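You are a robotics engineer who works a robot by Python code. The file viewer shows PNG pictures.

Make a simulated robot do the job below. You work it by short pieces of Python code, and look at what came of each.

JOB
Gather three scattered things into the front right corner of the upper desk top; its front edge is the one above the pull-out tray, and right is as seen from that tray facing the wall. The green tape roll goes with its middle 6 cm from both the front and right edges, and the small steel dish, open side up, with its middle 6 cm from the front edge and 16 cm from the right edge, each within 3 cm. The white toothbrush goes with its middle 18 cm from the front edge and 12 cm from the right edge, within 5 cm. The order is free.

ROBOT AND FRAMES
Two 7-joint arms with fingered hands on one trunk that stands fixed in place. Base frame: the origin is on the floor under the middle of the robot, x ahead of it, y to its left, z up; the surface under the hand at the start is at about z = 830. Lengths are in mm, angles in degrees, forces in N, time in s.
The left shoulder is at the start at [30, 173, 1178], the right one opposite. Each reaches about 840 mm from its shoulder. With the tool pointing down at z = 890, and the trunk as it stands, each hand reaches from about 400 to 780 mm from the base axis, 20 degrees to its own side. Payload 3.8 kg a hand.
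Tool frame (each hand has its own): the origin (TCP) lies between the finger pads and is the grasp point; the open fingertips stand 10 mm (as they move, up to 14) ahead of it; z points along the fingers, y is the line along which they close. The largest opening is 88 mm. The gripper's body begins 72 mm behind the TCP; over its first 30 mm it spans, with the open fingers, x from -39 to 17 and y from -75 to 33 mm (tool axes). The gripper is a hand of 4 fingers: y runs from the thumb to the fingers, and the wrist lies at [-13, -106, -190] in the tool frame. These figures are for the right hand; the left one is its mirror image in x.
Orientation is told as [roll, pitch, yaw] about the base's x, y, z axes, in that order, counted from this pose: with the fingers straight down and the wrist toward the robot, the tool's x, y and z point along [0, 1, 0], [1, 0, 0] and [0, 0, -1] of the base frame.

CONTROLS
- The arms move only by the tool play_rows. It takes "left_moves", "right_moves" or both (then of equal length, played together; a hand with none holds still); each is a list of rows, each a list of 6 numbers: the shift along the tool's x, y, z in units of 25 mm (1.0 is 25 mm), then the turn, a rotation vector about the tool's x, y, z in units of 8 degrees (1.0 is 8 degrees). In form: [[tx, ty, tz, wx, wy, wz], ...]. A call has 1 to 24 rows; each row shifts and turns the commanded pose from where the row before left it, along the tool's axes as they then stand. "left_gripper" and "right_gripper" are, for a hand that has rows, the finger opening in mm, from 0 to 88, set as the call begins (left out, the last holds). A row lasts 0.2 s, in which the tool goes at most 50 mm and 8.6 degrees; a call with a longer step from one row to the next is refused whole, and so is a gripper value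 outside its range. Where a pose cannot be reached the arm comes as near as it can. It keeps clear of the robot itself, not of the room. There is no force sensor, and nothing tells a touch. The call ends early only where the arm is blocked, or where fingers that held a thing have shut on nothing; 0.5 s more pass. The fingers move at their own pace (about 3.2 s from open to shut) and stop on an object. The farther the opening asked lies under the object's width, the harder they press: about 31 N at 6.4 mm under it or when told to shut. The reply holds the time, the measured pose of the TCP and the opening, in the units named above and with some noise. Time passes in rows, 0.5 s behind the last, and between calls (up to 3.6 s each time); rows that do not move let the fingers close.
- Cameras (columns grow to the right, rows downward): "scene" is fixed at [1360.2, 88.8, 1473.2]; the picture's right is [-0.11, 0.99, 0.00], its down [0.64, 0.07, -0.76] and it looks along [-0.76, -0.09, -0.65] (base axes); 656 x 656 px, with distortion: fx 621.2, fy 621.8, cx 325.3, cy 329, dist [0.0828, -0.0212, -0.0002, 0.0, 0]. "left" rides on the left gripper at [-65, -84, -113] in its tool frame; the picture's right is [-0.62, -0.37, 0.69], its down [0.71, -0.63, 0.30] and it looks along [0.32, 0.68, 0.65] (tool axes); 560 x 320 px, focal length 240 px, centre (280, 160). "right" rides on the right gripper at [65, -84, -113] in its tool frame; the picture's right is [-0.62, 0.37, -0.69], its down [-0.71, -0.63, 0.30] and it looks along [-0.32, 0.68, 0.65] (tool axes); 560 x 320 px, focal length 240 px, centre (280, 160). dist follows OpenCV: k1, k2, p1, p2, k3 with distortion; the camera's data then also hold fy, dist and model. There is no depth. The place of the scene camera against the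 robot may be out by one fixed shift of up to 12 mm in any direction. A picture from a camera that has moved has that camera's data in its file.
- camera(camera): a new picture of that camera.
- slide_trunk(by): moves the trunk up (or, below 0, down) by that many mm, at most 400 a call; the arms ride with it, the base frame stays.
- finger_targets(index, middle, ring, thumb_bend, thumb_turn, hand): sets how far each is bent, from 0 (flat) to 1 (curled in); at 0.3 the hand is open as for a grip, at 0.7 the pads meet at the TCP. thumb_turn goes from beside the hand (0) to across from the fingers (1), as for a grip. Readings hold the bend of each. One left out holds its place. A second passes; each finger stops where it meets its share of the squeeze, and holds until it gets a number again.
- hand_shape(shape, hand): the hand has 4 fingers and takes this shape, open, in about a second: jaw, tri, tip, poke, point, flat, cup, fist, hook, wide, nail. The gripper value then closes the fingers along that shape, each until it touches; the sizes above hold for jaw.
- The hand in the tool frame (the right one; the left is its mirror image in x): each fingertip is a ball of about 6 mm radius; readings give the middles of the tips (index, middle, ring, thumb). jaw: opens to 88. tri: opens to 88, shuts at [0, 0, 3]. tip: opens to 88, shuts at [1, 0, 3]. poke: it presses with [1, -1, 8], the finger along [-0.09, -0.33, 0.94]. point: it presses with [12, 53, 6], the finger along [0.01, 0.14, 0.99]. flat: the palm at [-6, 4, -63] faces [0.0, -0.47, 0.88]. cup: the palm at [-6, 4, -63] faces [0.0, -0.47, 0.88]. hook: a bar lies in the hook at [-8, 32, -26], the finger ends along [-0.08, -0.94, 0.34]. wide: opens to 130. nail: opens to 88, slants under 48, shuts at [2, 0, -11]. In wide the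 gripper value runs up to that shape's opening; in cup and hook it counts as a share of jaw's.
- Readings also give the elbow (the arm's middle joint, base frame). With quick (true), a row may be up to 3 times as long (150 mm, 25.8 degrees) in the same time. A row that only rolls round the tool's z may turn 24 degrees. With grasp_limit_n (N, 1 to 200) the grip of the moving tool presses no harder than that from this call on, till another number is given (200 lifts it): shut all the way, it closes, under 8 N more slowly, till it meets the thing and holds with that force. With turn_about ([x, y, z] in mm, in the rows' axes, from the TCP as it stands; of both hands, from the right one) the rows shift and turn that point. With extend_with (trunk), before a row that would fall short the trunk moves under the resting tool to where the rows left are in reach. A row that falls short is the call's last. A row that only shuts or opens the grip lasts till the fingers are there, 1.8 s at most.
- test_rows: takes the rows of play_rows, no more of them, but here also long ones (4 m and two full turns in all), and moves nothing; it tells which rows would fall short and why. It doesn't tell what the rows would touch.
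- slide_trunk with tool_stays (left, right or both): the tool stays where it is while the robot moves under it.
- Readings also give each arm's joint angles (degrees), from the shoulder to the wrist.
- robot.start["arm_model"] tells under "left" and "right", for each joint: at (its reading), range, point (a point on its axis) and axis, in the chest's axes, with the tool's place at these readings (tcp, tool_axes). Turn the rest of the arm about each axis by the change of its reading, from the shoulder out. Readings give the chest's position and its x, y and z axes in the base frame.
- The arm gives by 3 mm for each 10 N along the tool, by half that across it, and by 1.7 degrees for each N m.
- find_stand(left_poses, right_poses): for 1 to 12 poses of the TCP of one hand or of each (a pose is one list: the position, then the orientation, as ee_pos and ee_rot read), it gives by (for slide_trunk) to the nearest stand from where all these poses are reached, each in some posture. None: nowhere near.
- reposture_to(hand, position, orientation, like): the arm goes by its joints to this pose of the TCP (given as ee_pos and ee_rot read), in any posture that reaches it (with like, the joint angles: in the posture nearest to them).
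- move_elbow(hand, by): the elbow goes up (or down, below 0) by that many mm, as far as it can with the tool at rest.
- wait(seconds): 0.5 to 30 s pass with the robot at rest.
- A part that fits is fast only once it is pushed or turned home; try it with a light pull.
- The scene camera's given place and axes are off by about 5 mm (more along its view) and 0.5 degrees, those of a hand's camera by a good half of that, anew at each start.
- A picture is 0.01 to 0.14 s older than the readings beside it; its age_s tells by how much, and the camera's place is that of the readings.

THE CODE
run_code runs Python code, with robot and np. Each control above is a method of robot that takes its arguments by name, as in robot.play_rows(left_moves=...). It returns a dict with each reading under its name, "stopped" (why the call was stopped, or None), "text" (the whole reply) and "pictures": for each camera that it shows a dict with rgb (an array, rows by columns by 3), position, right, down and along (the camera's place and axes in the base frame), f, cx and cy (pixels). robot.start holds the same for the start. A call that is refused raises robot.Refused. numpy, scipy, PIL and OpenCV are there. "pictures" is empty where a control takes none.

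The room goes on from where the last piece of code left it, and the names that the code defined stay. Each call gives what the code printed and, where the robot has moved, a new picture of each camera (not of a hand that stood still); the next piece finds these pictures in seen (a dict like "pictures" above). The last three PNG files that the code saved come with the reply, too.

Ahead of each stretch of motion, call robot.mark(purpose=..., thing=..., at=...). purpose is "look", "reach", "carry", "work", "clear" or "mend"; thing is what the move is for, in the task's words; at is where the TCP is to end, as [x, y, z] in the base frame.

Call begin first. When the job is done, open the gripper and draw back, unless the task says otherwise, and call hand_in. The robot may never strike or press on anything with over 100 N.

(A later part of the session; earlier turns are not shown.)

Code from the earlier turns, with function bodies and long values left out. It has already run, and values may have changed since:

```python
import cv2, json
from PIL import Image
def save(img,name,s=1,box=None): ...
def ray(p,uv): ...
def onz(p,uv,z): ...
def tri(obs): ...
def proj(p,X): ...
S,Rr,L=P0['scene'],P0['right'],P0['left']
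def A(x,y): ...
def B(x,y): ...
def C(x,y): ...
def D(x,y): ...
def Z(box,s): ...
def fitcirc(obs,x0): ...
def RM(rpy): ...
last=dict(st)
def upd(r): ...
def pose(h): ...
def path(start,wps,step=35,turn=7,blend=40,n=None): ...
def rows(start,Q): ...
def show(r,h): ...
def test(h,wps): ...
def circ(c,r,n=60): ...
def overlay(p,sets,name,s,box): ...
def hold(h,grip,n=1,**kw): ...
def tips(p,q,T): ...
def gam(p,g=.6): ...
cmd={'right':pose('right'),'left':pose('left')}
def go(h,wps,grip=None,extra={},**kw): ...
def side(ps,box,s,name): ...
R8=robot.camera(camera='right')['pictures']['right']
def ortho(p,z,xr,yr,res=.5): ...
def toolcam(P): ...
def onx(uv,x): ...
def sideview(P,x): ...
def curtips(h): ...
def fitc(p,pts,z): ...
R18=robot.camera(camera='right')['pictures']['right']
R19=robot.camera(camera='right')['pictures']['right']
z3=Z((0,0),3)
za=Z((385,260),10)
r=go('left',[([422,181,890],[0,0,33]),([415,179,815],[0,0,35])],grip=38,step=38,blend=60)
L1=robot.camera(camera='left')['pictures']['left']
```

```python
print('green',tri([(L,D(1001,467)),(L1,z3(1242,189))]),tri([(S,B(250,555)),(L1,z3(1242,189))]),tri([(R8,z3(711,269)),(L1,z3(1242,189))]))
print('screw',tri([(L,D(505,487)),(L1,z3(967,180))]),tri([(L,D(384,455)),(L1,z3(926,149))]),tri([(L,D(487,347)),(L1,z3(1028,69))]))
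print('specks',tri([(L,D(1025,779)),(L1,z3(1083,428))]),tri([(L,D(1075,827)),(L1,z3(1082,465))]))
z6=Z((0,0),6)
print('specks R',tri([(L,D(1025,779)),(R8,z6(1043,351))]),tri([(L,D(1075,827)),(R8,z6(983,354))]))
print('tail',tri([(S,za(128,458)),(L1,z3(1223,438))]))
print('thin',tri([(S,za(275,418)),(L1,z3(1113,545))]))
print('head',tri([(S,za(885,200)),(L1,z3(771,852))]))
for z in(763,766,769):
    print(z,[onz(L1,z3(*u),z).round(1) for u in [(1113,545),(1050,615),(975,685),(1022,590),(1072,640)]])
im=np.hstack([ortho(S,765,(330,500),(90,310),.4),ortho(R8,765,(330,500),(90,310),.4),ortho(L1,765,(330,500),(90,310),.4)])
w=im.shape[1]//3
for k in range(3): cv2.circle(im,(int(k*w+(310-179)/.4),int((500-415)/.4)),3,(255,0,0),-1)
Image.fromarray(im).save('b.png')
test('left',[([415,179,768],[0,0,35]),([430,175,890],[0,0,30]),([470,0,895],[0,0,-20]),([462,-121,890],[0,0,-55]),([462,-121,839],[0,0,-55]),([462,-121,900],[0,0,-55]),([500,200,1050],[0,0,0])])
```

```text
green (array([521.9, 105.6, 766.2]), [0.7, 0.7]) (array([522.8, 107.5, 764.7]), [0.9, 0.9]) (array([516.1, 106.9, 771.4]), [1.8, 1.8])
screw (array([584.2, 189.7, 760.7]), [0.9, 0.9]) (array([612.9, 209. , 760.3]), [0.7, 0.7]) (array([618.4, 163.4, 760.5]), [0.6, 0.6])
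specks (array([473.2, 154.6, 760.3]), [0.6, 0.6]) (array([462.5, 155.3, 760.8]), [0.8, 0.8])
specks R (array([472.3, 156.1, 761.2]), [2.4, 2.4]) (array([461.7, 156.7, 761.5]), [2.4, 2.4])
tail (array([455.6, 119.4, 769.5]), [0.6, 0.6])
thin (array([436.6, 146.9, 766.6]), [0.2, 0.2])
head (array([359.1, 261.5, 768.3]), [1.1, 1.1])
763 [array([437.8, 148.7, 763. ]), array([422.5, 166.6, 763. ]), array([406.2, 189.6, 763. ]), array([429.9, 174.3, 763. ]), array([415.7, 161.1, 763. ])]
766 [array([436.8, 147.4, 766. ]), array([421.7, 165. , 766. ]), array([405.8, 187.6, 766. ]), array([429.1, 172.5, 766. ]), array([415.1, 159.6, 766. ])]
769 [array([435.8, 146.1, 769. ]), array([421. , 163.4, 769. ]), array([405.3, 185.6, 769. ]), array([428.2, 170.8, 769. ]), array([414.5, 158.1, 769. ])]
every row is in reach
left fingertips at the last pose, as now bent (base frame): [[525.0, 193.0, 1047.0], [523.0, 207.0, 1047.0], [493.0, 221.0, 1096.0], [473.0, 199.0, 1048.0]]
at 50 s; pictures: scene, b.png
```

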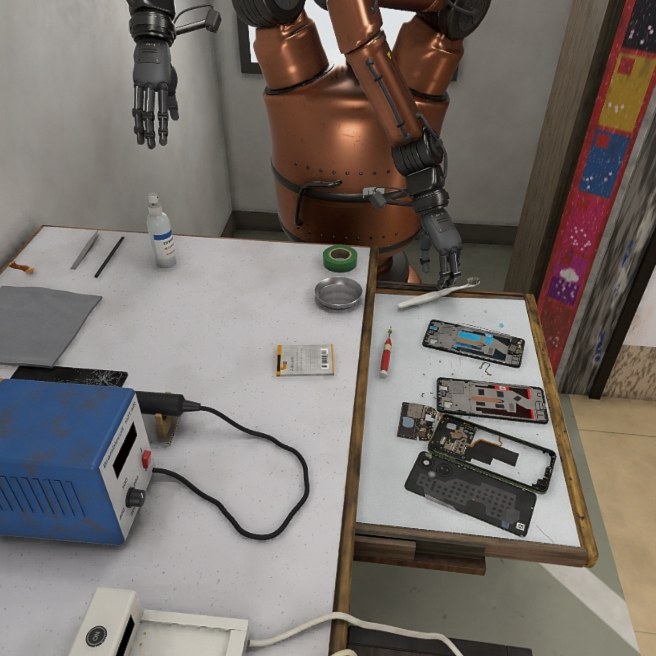

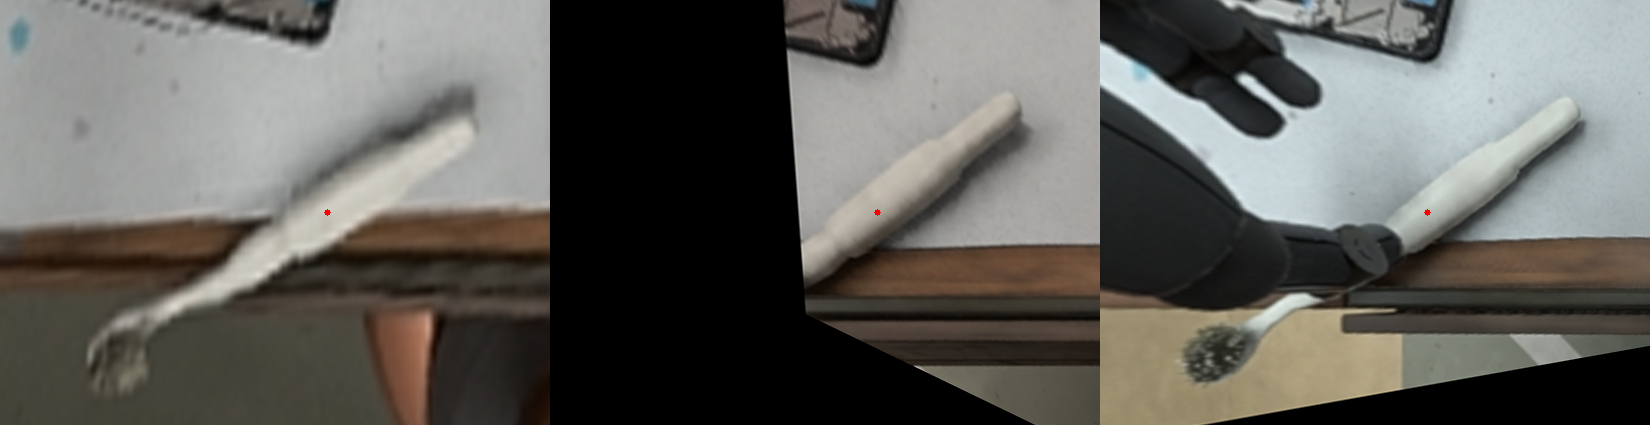

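```python
robot.mark(purpose='reach',thing='white toothbrush',at=[413,179,768])
r=go('left',[([413,179,768],[0,0,35])],step=16)
L2=robot.camera(camera='left')['pictures']['left']
overlay(gam(L2,.8),[tips(*pose('left'),last['left_fingertips'])],'a.png',6,(190,100,400,280))
save(gam(robot.camera(camera='scene')['pictures']['scene'],.7)['rgb'],'b.png',8,(380,240,500,330))
```

```text
stopped None t 51.5 {'left_ee_pos': [412.2, 177.9, 770.2], 'left_ee_rot': [-0.1, -0.2, 34.8], 'left_finger_gap': 38.7, 'left_shape': 'tri', 'left_bend': [0.54, 0.54, 0.95, 0.52, 1.0], 'left_fingertips': [[-6.8, 24.2, 3.3], [7.6, 24.1, 2.8], [21.1, -6.4, -46.8], [0.1, -25.5, 2.3]], 'left_joint angles': [-40.9, 89.8, -44.1, 121.8, 13.2, -31.4, 58.2], 'left_elbow': [288.9, -13.8, 1219.9], "left joints allow a turn about the tool's z of": [320.0, -190.0], 'chest position': [0.1, -0.6, 1177.1]}
at 51 s; pictures: scene, left, a.png, b.png
```

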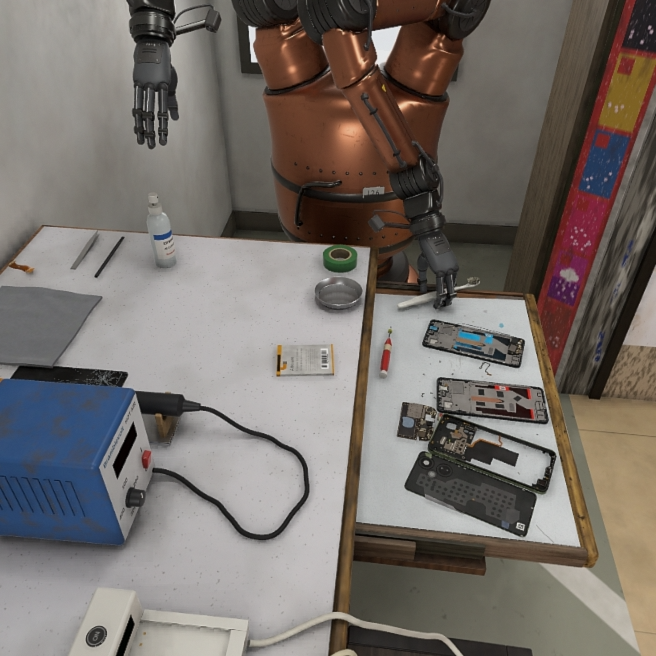

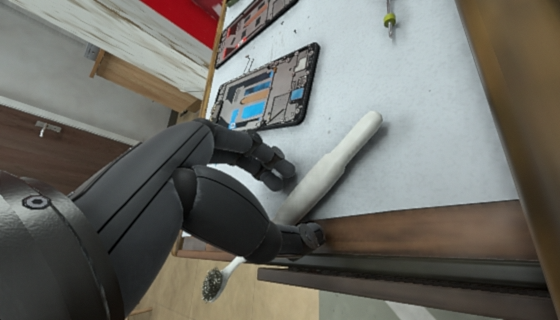

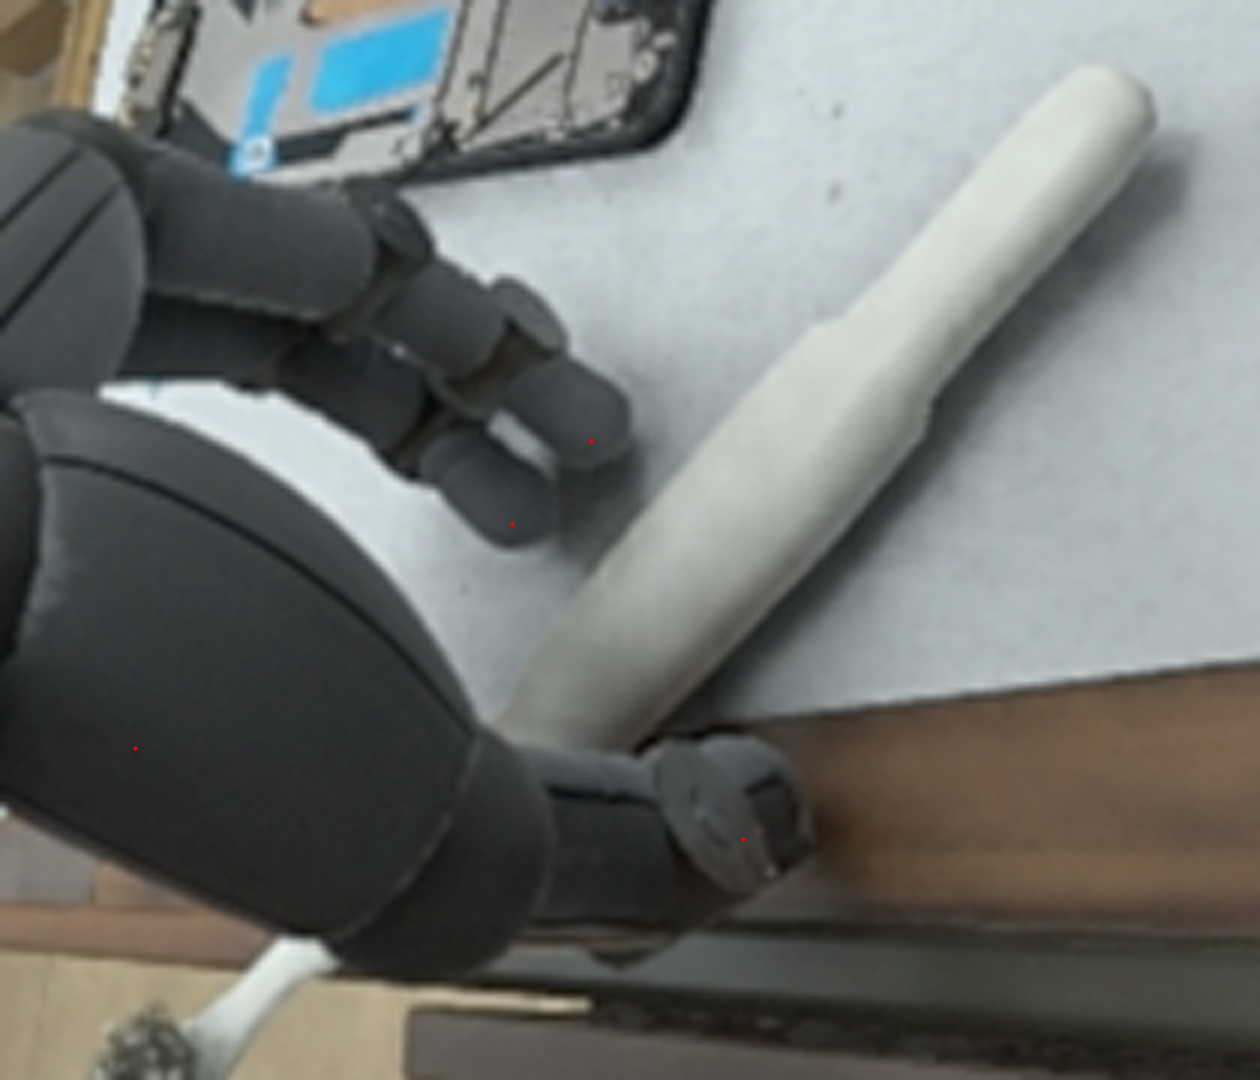

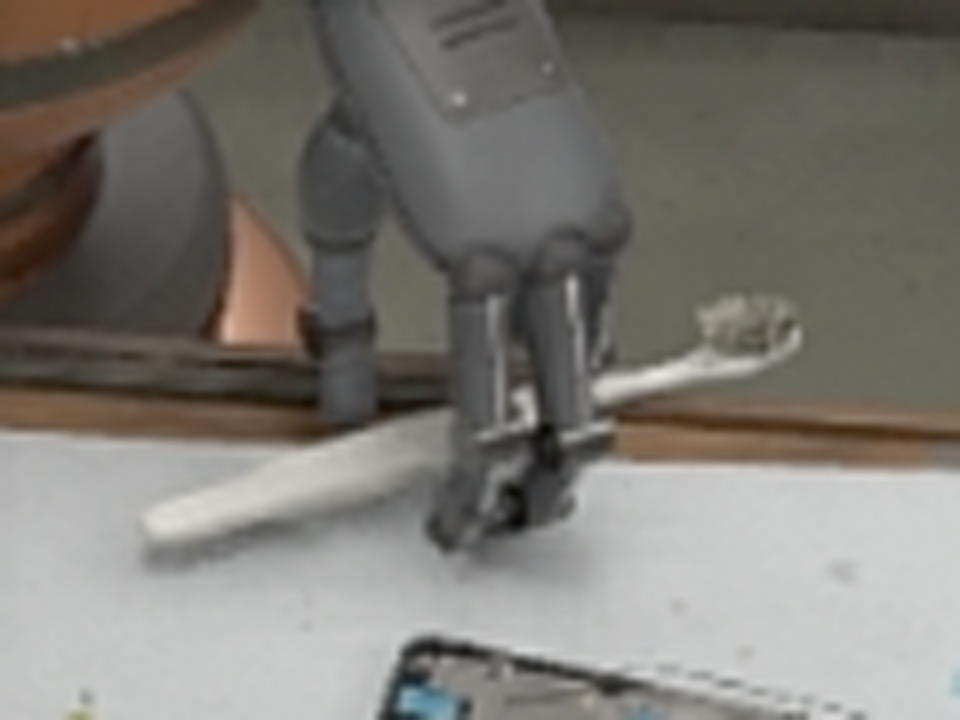

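```python
zq=Z((190,100),6)
print('specks',tri([(L,D(1025,779)),(L2,zq(836,111))]),tri([(L,D(1075,827)),(L2,zq(834,190))]),tri([(L1,z3(1082,465)),(L2,zq(834,190))]))
r=go('left',[([413.5,179.3,766.3],[0,0,35])],grip=0,n=2,extra=dict(grasp_limit_n=7))
r=hold('left',0)
L3=robot.camera(camera='left')['pictures']['left']
overlay(gam(L3,.8),[tips(*pose('left'),last['left_fingertips'])],'a.png',6,(190,100,400,280))
save(gam(robot.camera(camera='scene')['pictures']['scene'],.7)['rgb'],'b.png',8,(380,240,500,330))
```

```text
specks (array([472.9, 155. , 760.3]), [1.1, 1.1]) (array([462.4, 155.4, 760.6]), [0.9, 0.9]) (array([462. , 156.2, 760.4]), [0.1, 0.1])
stopped None t 52.4 {'left_ee_pos': [414.6, 180.9, 770.5], 'left_ee_rot': [-0.3, -0.6, 35.0], 'left_finger_gap': 20.6, 'left_shape': 'tri', 'left_bend': [0.57, 0.62, 0.95, 0.59, 1.0], 'left_fingertips': [[-7.1, 19.3, 4.8], [6.9, 15.2, 3.5], [21.1, -6.4, -46.8], [-0.3, -19.2, 2.9]], 'left_joint angles': [-40.9, 89.9, -44.3, 121.7, 13.5, -31.7, 58.3], 'left_elbow': [288.9, -13.8, 1219.9], "left joints allow a turn about the tool's z of": [320.0, -190.0], 'chest position': [0.0, -0.4, 1177.1]}
stopped None t 53.1 {'left_ee_pos': [416.7, 181.5, 771.3], 'left_ee_rot': [-0.3, -0.8, 35.0], 'left_finger_gap': 8.2, 'left_shape': 'tri', 'left_bend': [0.6, 0.7, 0.95, 0.58, 1.0], 'left_fingertips': [[-9.1, 11.2, 6.4], [7.0, 4.0, 4.5], [21.1, -6.4, -46.8], [0.1, -21.5, 3.6]], 'left_joint angles': [-40.9, 89.9, -44.4, 121.7, 13.5, -31.6, 58.3], 'left_elbow': [290.7, -14.8, 1219.9], "left joints allow a turn about the tool's z of": [320.0, -190.0], 'chest position': [-0.1, -0.3, 1177.1]}
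at 53 s; pictures: scene, left, a.png, b.png
```

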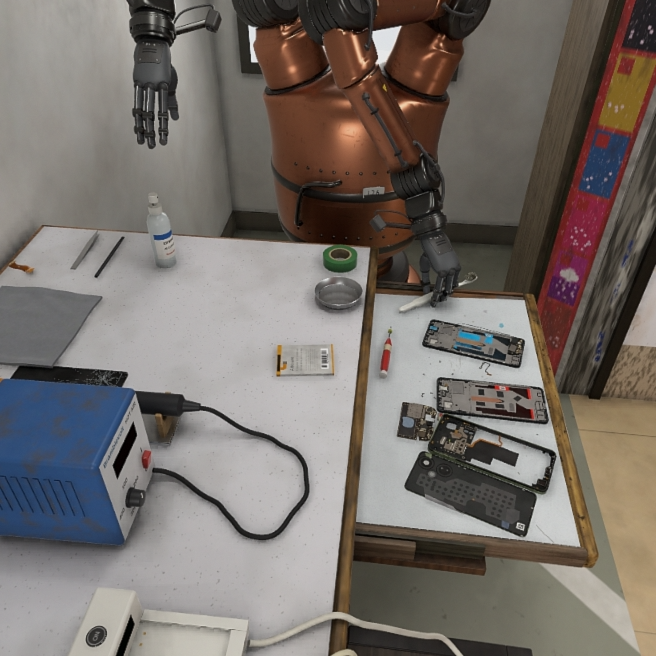

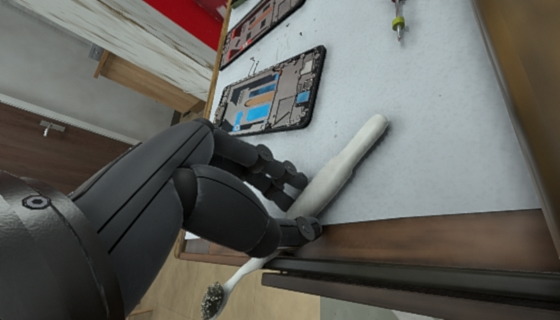

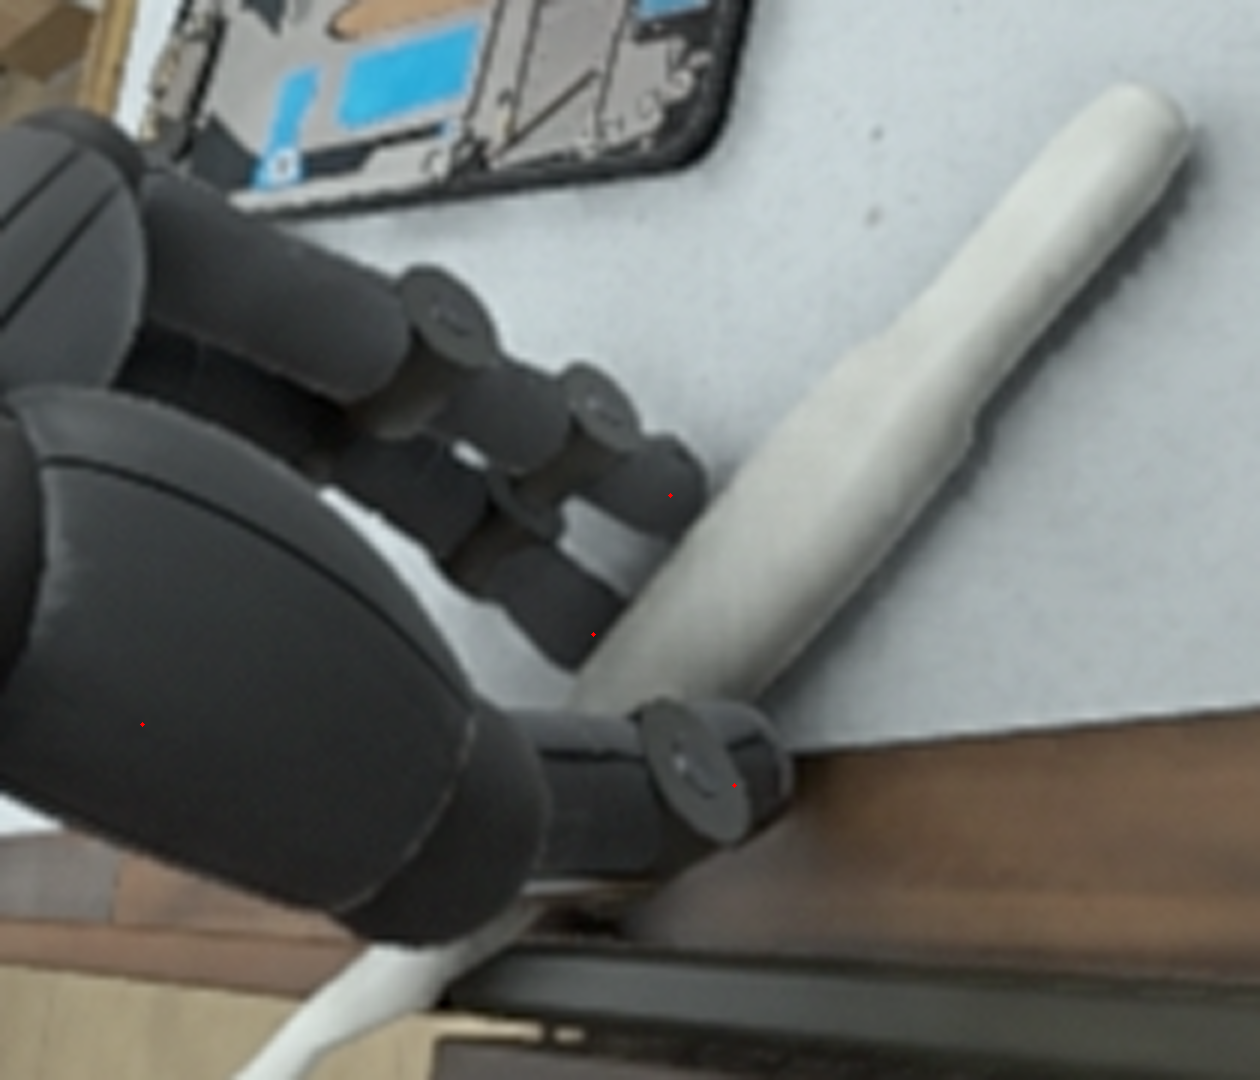

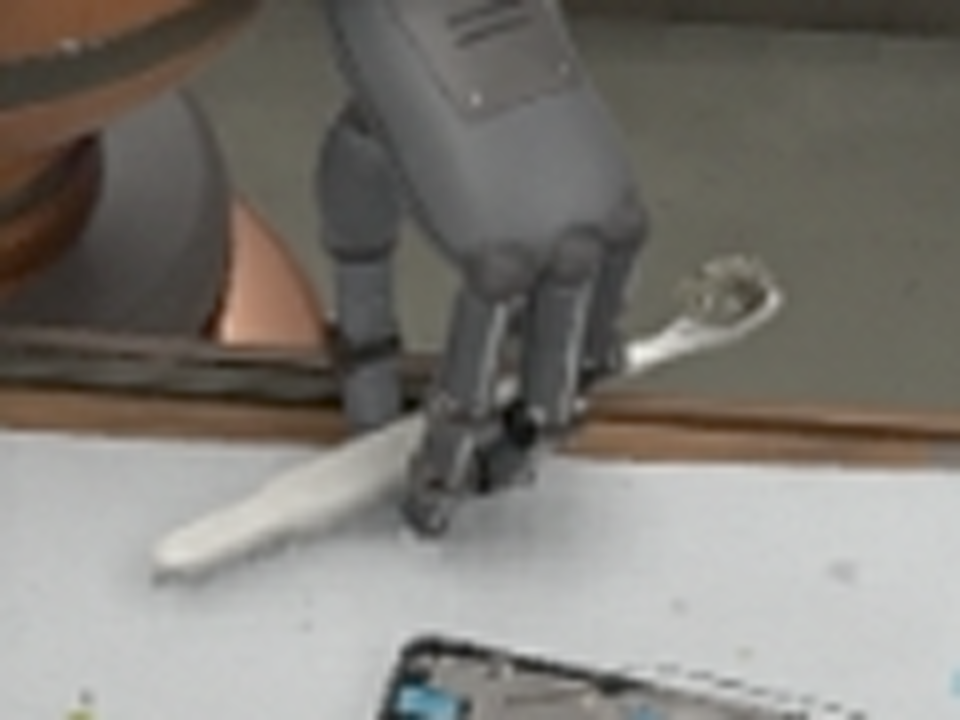

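```python
robot.mark(purpose='carry',thing='white toothbrush',at=[462,-121,839])
r=go('left',[([415,180,774],[0,0,35]),([424,179,784],[0,0,35])],step=5,blend=5)
L4=robot.camera(camera='left')['pictures']['left']
side([L3,L4],(180,90,420,320),4,'a.png')
S4=robot.camera(camera='scene')['pictures']['scene']
save(gam(S4,.7)['rgb'],'b.png',8,(380,240,500,330))
```

```text
stopped None t 54.8 {'left_ee_pos': [424.5, 178.9, 784.1], 'left_ee_rot': [0.0, 0.0, 34.8], 'left_finger_gap': 6.9, 'left_shape': 'tri', 'left_bend': [0.69, 0.71, 1.0, 0.62, 1.0], 'left_fingertips': [[-8.1, 5.5, 4.1], [7.5, 4.0, 2.9], [21.4, -2.8, -55.4], [-0.1, -15.2, 2.4]], 'left_joint angles': [-41.0, 86.8, -45.1, 121.6, 11.7, -29.1, 57.1], 'left_elbow': [290.9, -9.2, 1235.5], "left joints allow a turn about the tool's z of": [320.0, -190.0], 'chest position': [0.3, -0.5, 1177.1]}
at 55 s; pictures: scene, left, a.png, b.png
```

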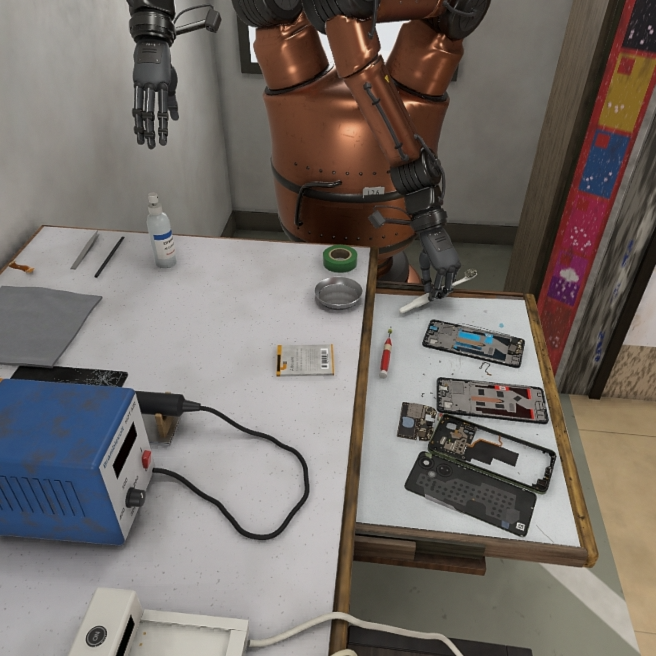

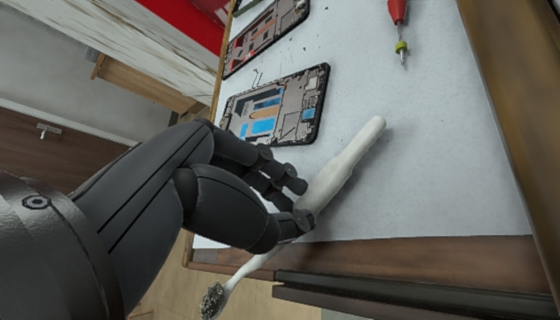

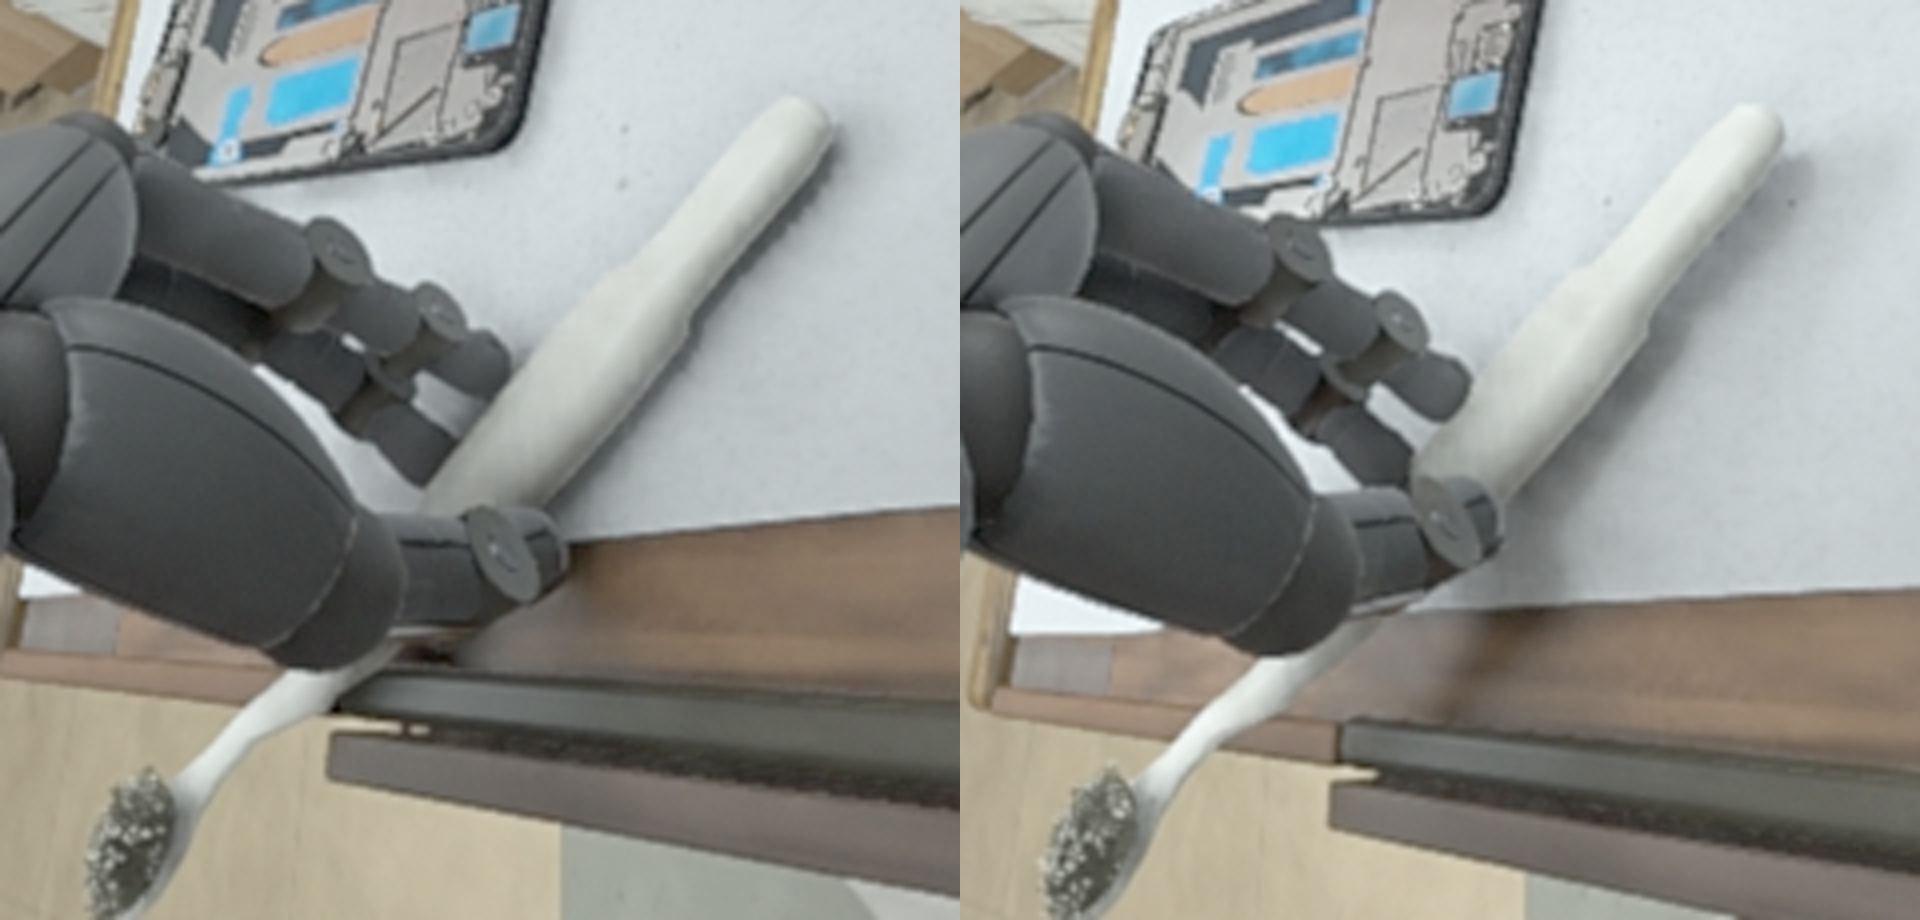

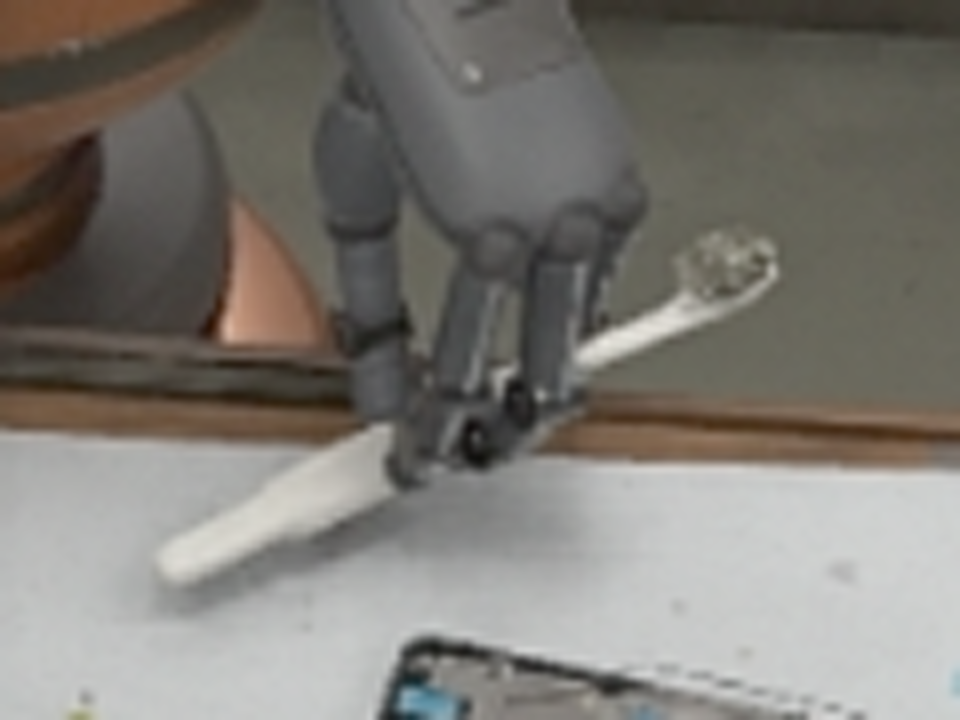

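```python
zl=Z((180,90),4);zs=Z((380,240),8)
S3b=S
def rel(X,p,q): return ((np.array(X)-np.array(p))@RM(q)).round(1)
for nm,P,pp,qq,off,ob in [('before',L3,[416.7,181.5,771.3],[-.3,-.8,35],0,[((818,108),(155,562)),((652,295),(270,510)),((125,840),(722,288))]),('now',L4,*pose('left'),960,[((1765,113),(162,574)),((1615,292),(280,512)),((1085,835),(718,262))])]:
    for n,(a,b) in zip(['tail','thin','head'],ob):
        X,e=tri([(P,zl(a[0]-off,a[1])),(S,zs(*b))]);print(nm,n,X,e,rel(X,pp,qq))
L5=robot.camera(camera='left')['pictures']['left']
side([L4,L5],(250,140,360,260),8,'a.png')
```

```text
before tail [460.7 123.  763.4] [0.5, 0.5] [-73.1   2.4   8.3]
before thin [438.3 149.5 763.6] [0.2, 0.2] [-38.6  -0.8   7.9]
before head [351.6 255.9 773.3] [0.2, 0.2] [ 98.3 -10.6  -2.7]
now tail [472.5 123.9 769.3] [0.9, 0.9] [-72.6   8.   14.8]
now thin [449.2 149.9 770.8] [1.2, 1.2] [-37.9   3.7  13.3]
now head [362.  252.1 787.5] [0.1, 0.1] [95.8 -9.5 -3.4]
at 55 s; pictures: a.png
```

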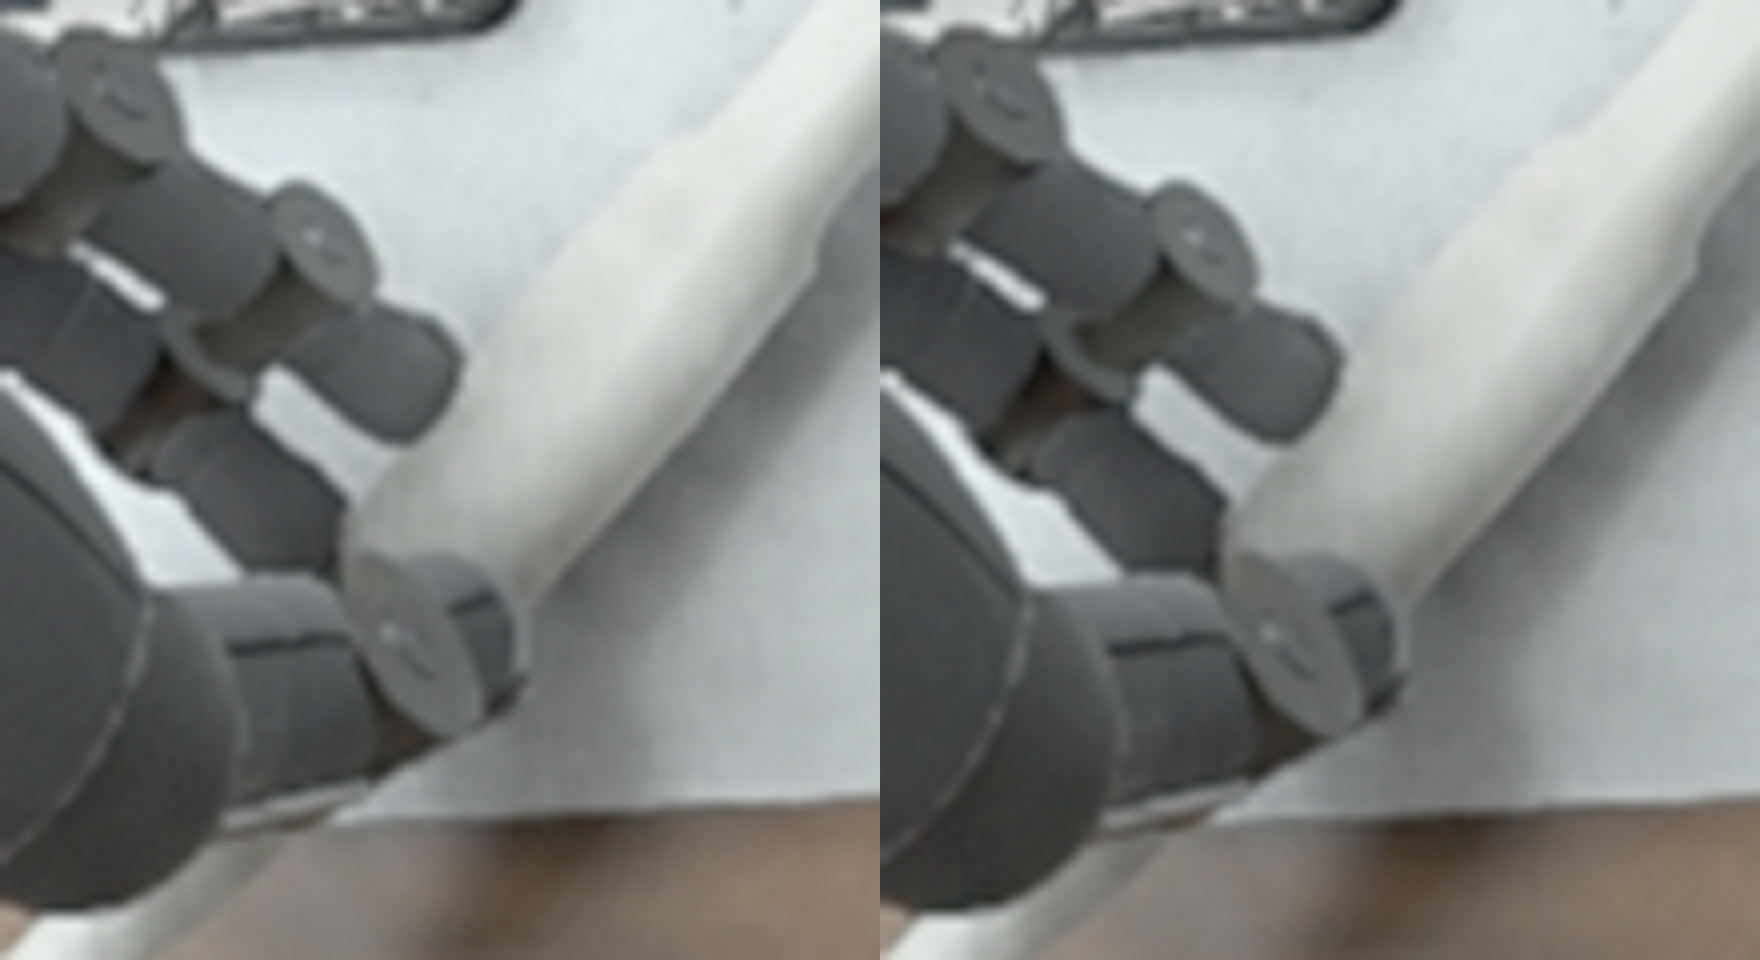

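```python
r=go('left',[([450,184,797],[0,0,27]),([468,184,805],[0,0,17])],step=12,turn=4,blend=20)
L6=robot.camera(camera='left')['pictures']['left']
side([L5,L6],(180,90,420,320),4,'a.png')
save(gam(robot.camera(camera='scene')['pictures']['scene'],.7)['rgb'],'b.png',8,(380,240,520,340))
```

```text
stopped None t 56.8 {'left_ee_pos': [469.7, 183.7, 805.6], 'left_ee_rot': [0.0, 0.1, 17.3], 'left_finger_gap': 6.1, 'left_shape': 'tri', 'left_bend': [0.7, 0.7, 1.0, 0.62, 1.0], 'left_fingertips': [[-6.7, 6.1, 2.7], [7.9, 3.2, 4.3], [21.4, -2.8, -55.4], [0.6, -15.0, 2.2]], 'left_joint angles': [-33.9, 80.2, -47.3, 118.0, -6.6, -34.5, 49.0], 'left_elbow': [315.3, 36.2, 1259.0], "left joints allow a turn about the tool's z of": [350.0, -190.0], 'chest position': [0.3, -0.6, 1177.1]}
at 57 s; pictures: scene, left, a.png, b.png
```

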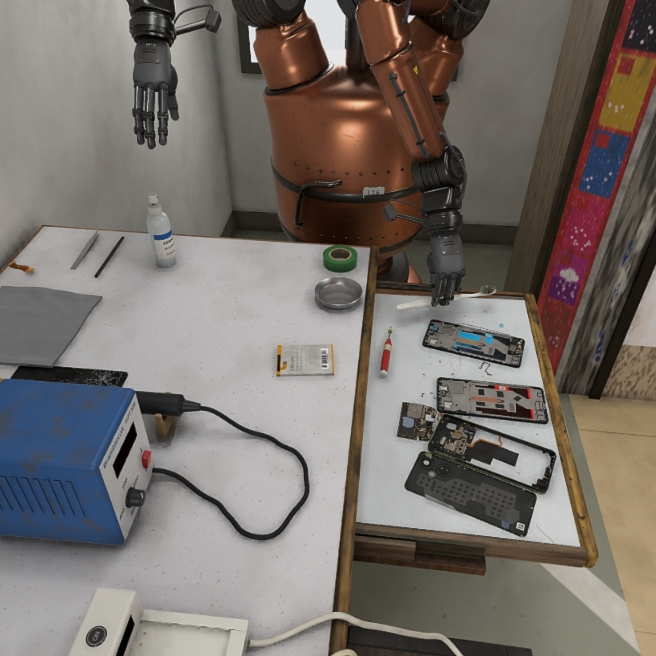

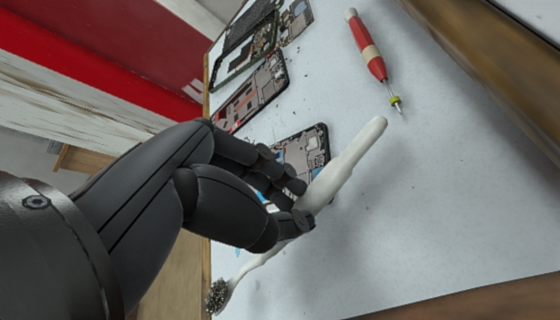

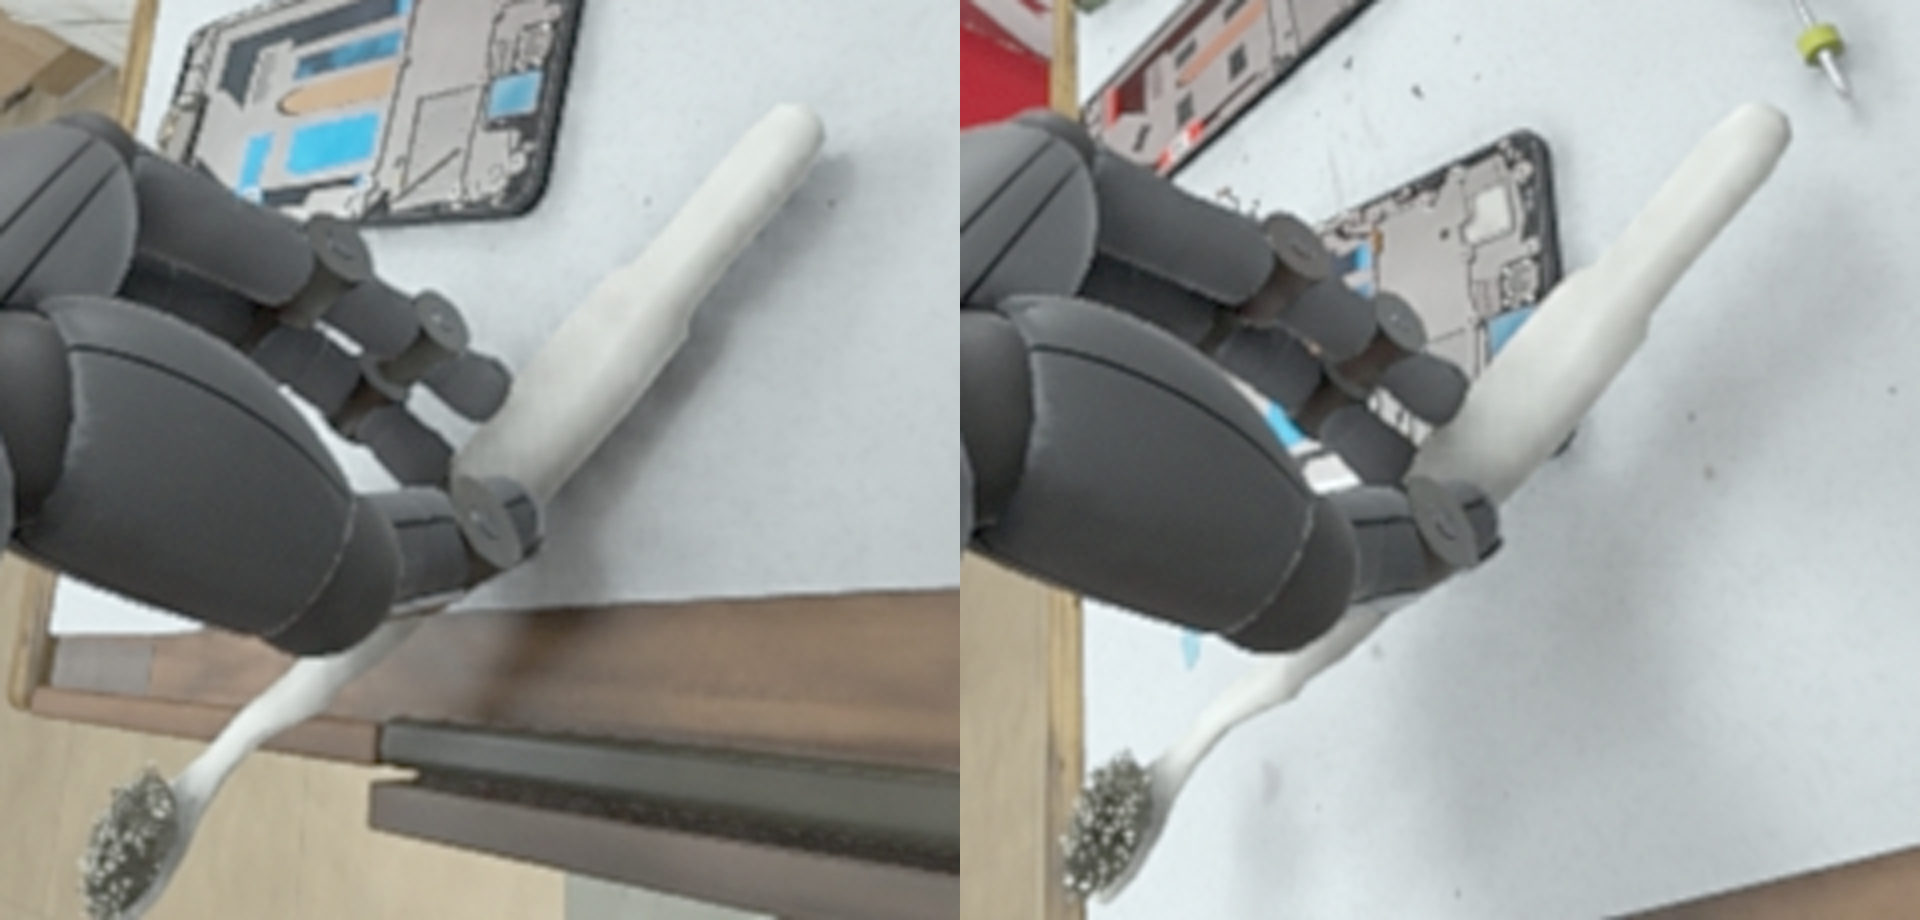

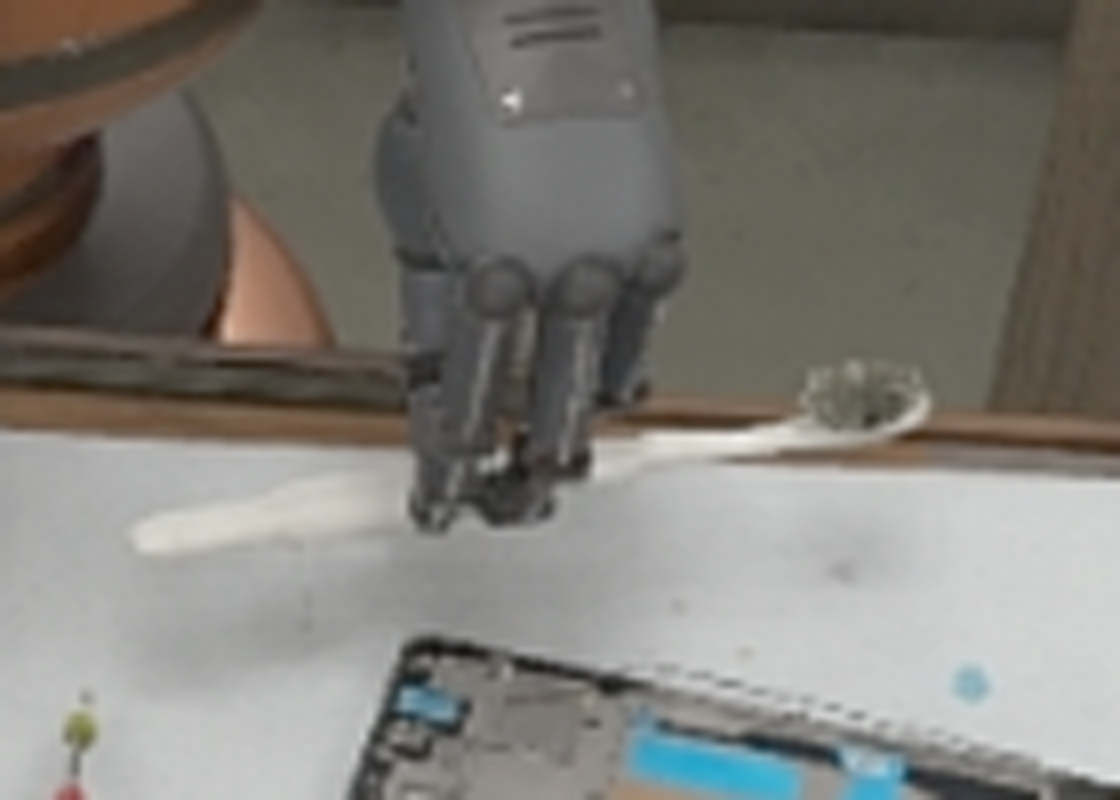

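```python
W=[([474,182,888],[0,0,-5]),([466,-116,884],[0,0,-65]),([464,-120,843],[0,0,-65])]
Q=path(cmd['left'],W,step=30,blend=45,n=17)
for qv in Q:
    Rq=RM(qv[3:]);print(qv.round(0),(qv[:3]+Rq@[-75,8,20]).round(0),(qv[:3]+Rq@[108,-10,12]).round(0))
t=robot.test_rows(left_moves=rows(cmd['left'],Q));print(t['text'])
if 'every row is in reach' in t['text']:
    robot.mark(purpose='carry',thing='white toothbrush',at=[464,-120,843])
    r=go('left',W,step=30,blend=45,n=17)
    L7=robot.camera(camera='left')['pictures']['left']
    side([L6,L7],(180,90,420,320),4,'a.png')
    save(gam(robot.camera(camera='scene')['pictures']['scene'],.9)['rgb'],'b.png',6,(200,210,390,340))
```

```text
[469. 184. 813.   0.   0.  15.] [495. 113. 793.] [431. 286. 801.]
[470. 183. 830.   0.   0.  10.] [491. 111. 810.] [441. 288. 818.]
[472. 182. 855.   0.   0.   4.] [484. 108. 835.] [455. 289. 843.]
[473. 174. 875.   0.   0.  -3.] [477.  98. 855.] [469. 282. 863.]
[473. 155. 886.   0.   0. -10.] [468.  80. 866.] [482. 263. 874.]
[473. 126. 887.   0.   0. -16.] [459.  52. 867.] [493. 233. 875.]
[472.  98. 887.   0.   0. -22.] [451.  25. 867.] [503. 202. 875.]
[471.  69. 886.   0.   0. -28.] [443.  -1. 866.] [512. 169. 874.]
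[470.  40. 886.   0.   0. -34.] [435. -27. 866.] [522. 135. 874.]
[469.  11. 886.   0.   0. -39.] [428. -52. 866.] [530. 101. 874.]
[469. -18. 885.   0.   0. -45.] [421. -76. 865.] [538.  65. 873.]
[468. -47. 885.   0.   0. -51.] [ 415. -100.  865.] [546.  29. 873.]
[467. -76. 884.   0.   0. -57.] [ 409. -123.  864.] [552.  -8. 872.]
[ 466. -104.  880.    0.    0.  -62.] [ 403. -146.  860.] [557. -45. 868.]
[ 465. -118.  865.    0.    0.  -65.] [ 400. -157.  845.] [559. -63. 853.]
[ 464. -119.  850.    0.    0.  -65.] [ 400. -158.  830.] [558. -65. 838.]
[ 464. -120.  843.    0.    0.  -65.] [ 399. -159.  823.] [558. -65. 831.]
every row is in reach
left fingertips at the last pose, as now bent (base frame): [[460.0, -129.0, 840.0], [473.0, -120.0, 839.0], [482.0, -109.0, 898.0], [459.0, -106.0, 841.0]]
stopped None t 60.4 {'left_ee_pos': [465.4, -119.6, 845.6], 'left_ee_rot': [0.0, -0.4, -65.0], 'left_finger_gap': 6.4, 'left_shape': 'tri', 'left_bend': [0.69, 0.71, 1.0, 0.62, 1.0], 'left_fingertips': [[-7.9, 5.6, 3.9], [8.1, 4.4, 4.1], [21.4, -2.8, -55.4], [0.0, -14.3, 2.4]], 'left_joint angles': [-43.2, 76.7, -32.3, 96.1, -67.8, -35.0, 43.7], 'left_elbow': [275.8, -3.3, 1289.0], "left joints allow a turn about the tool's z of": [100.0, -90.0], 'chest position': [0.1, 0.7, 1177.1]}
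at 60 s; pictures: scene, left, a.png, b.png
```

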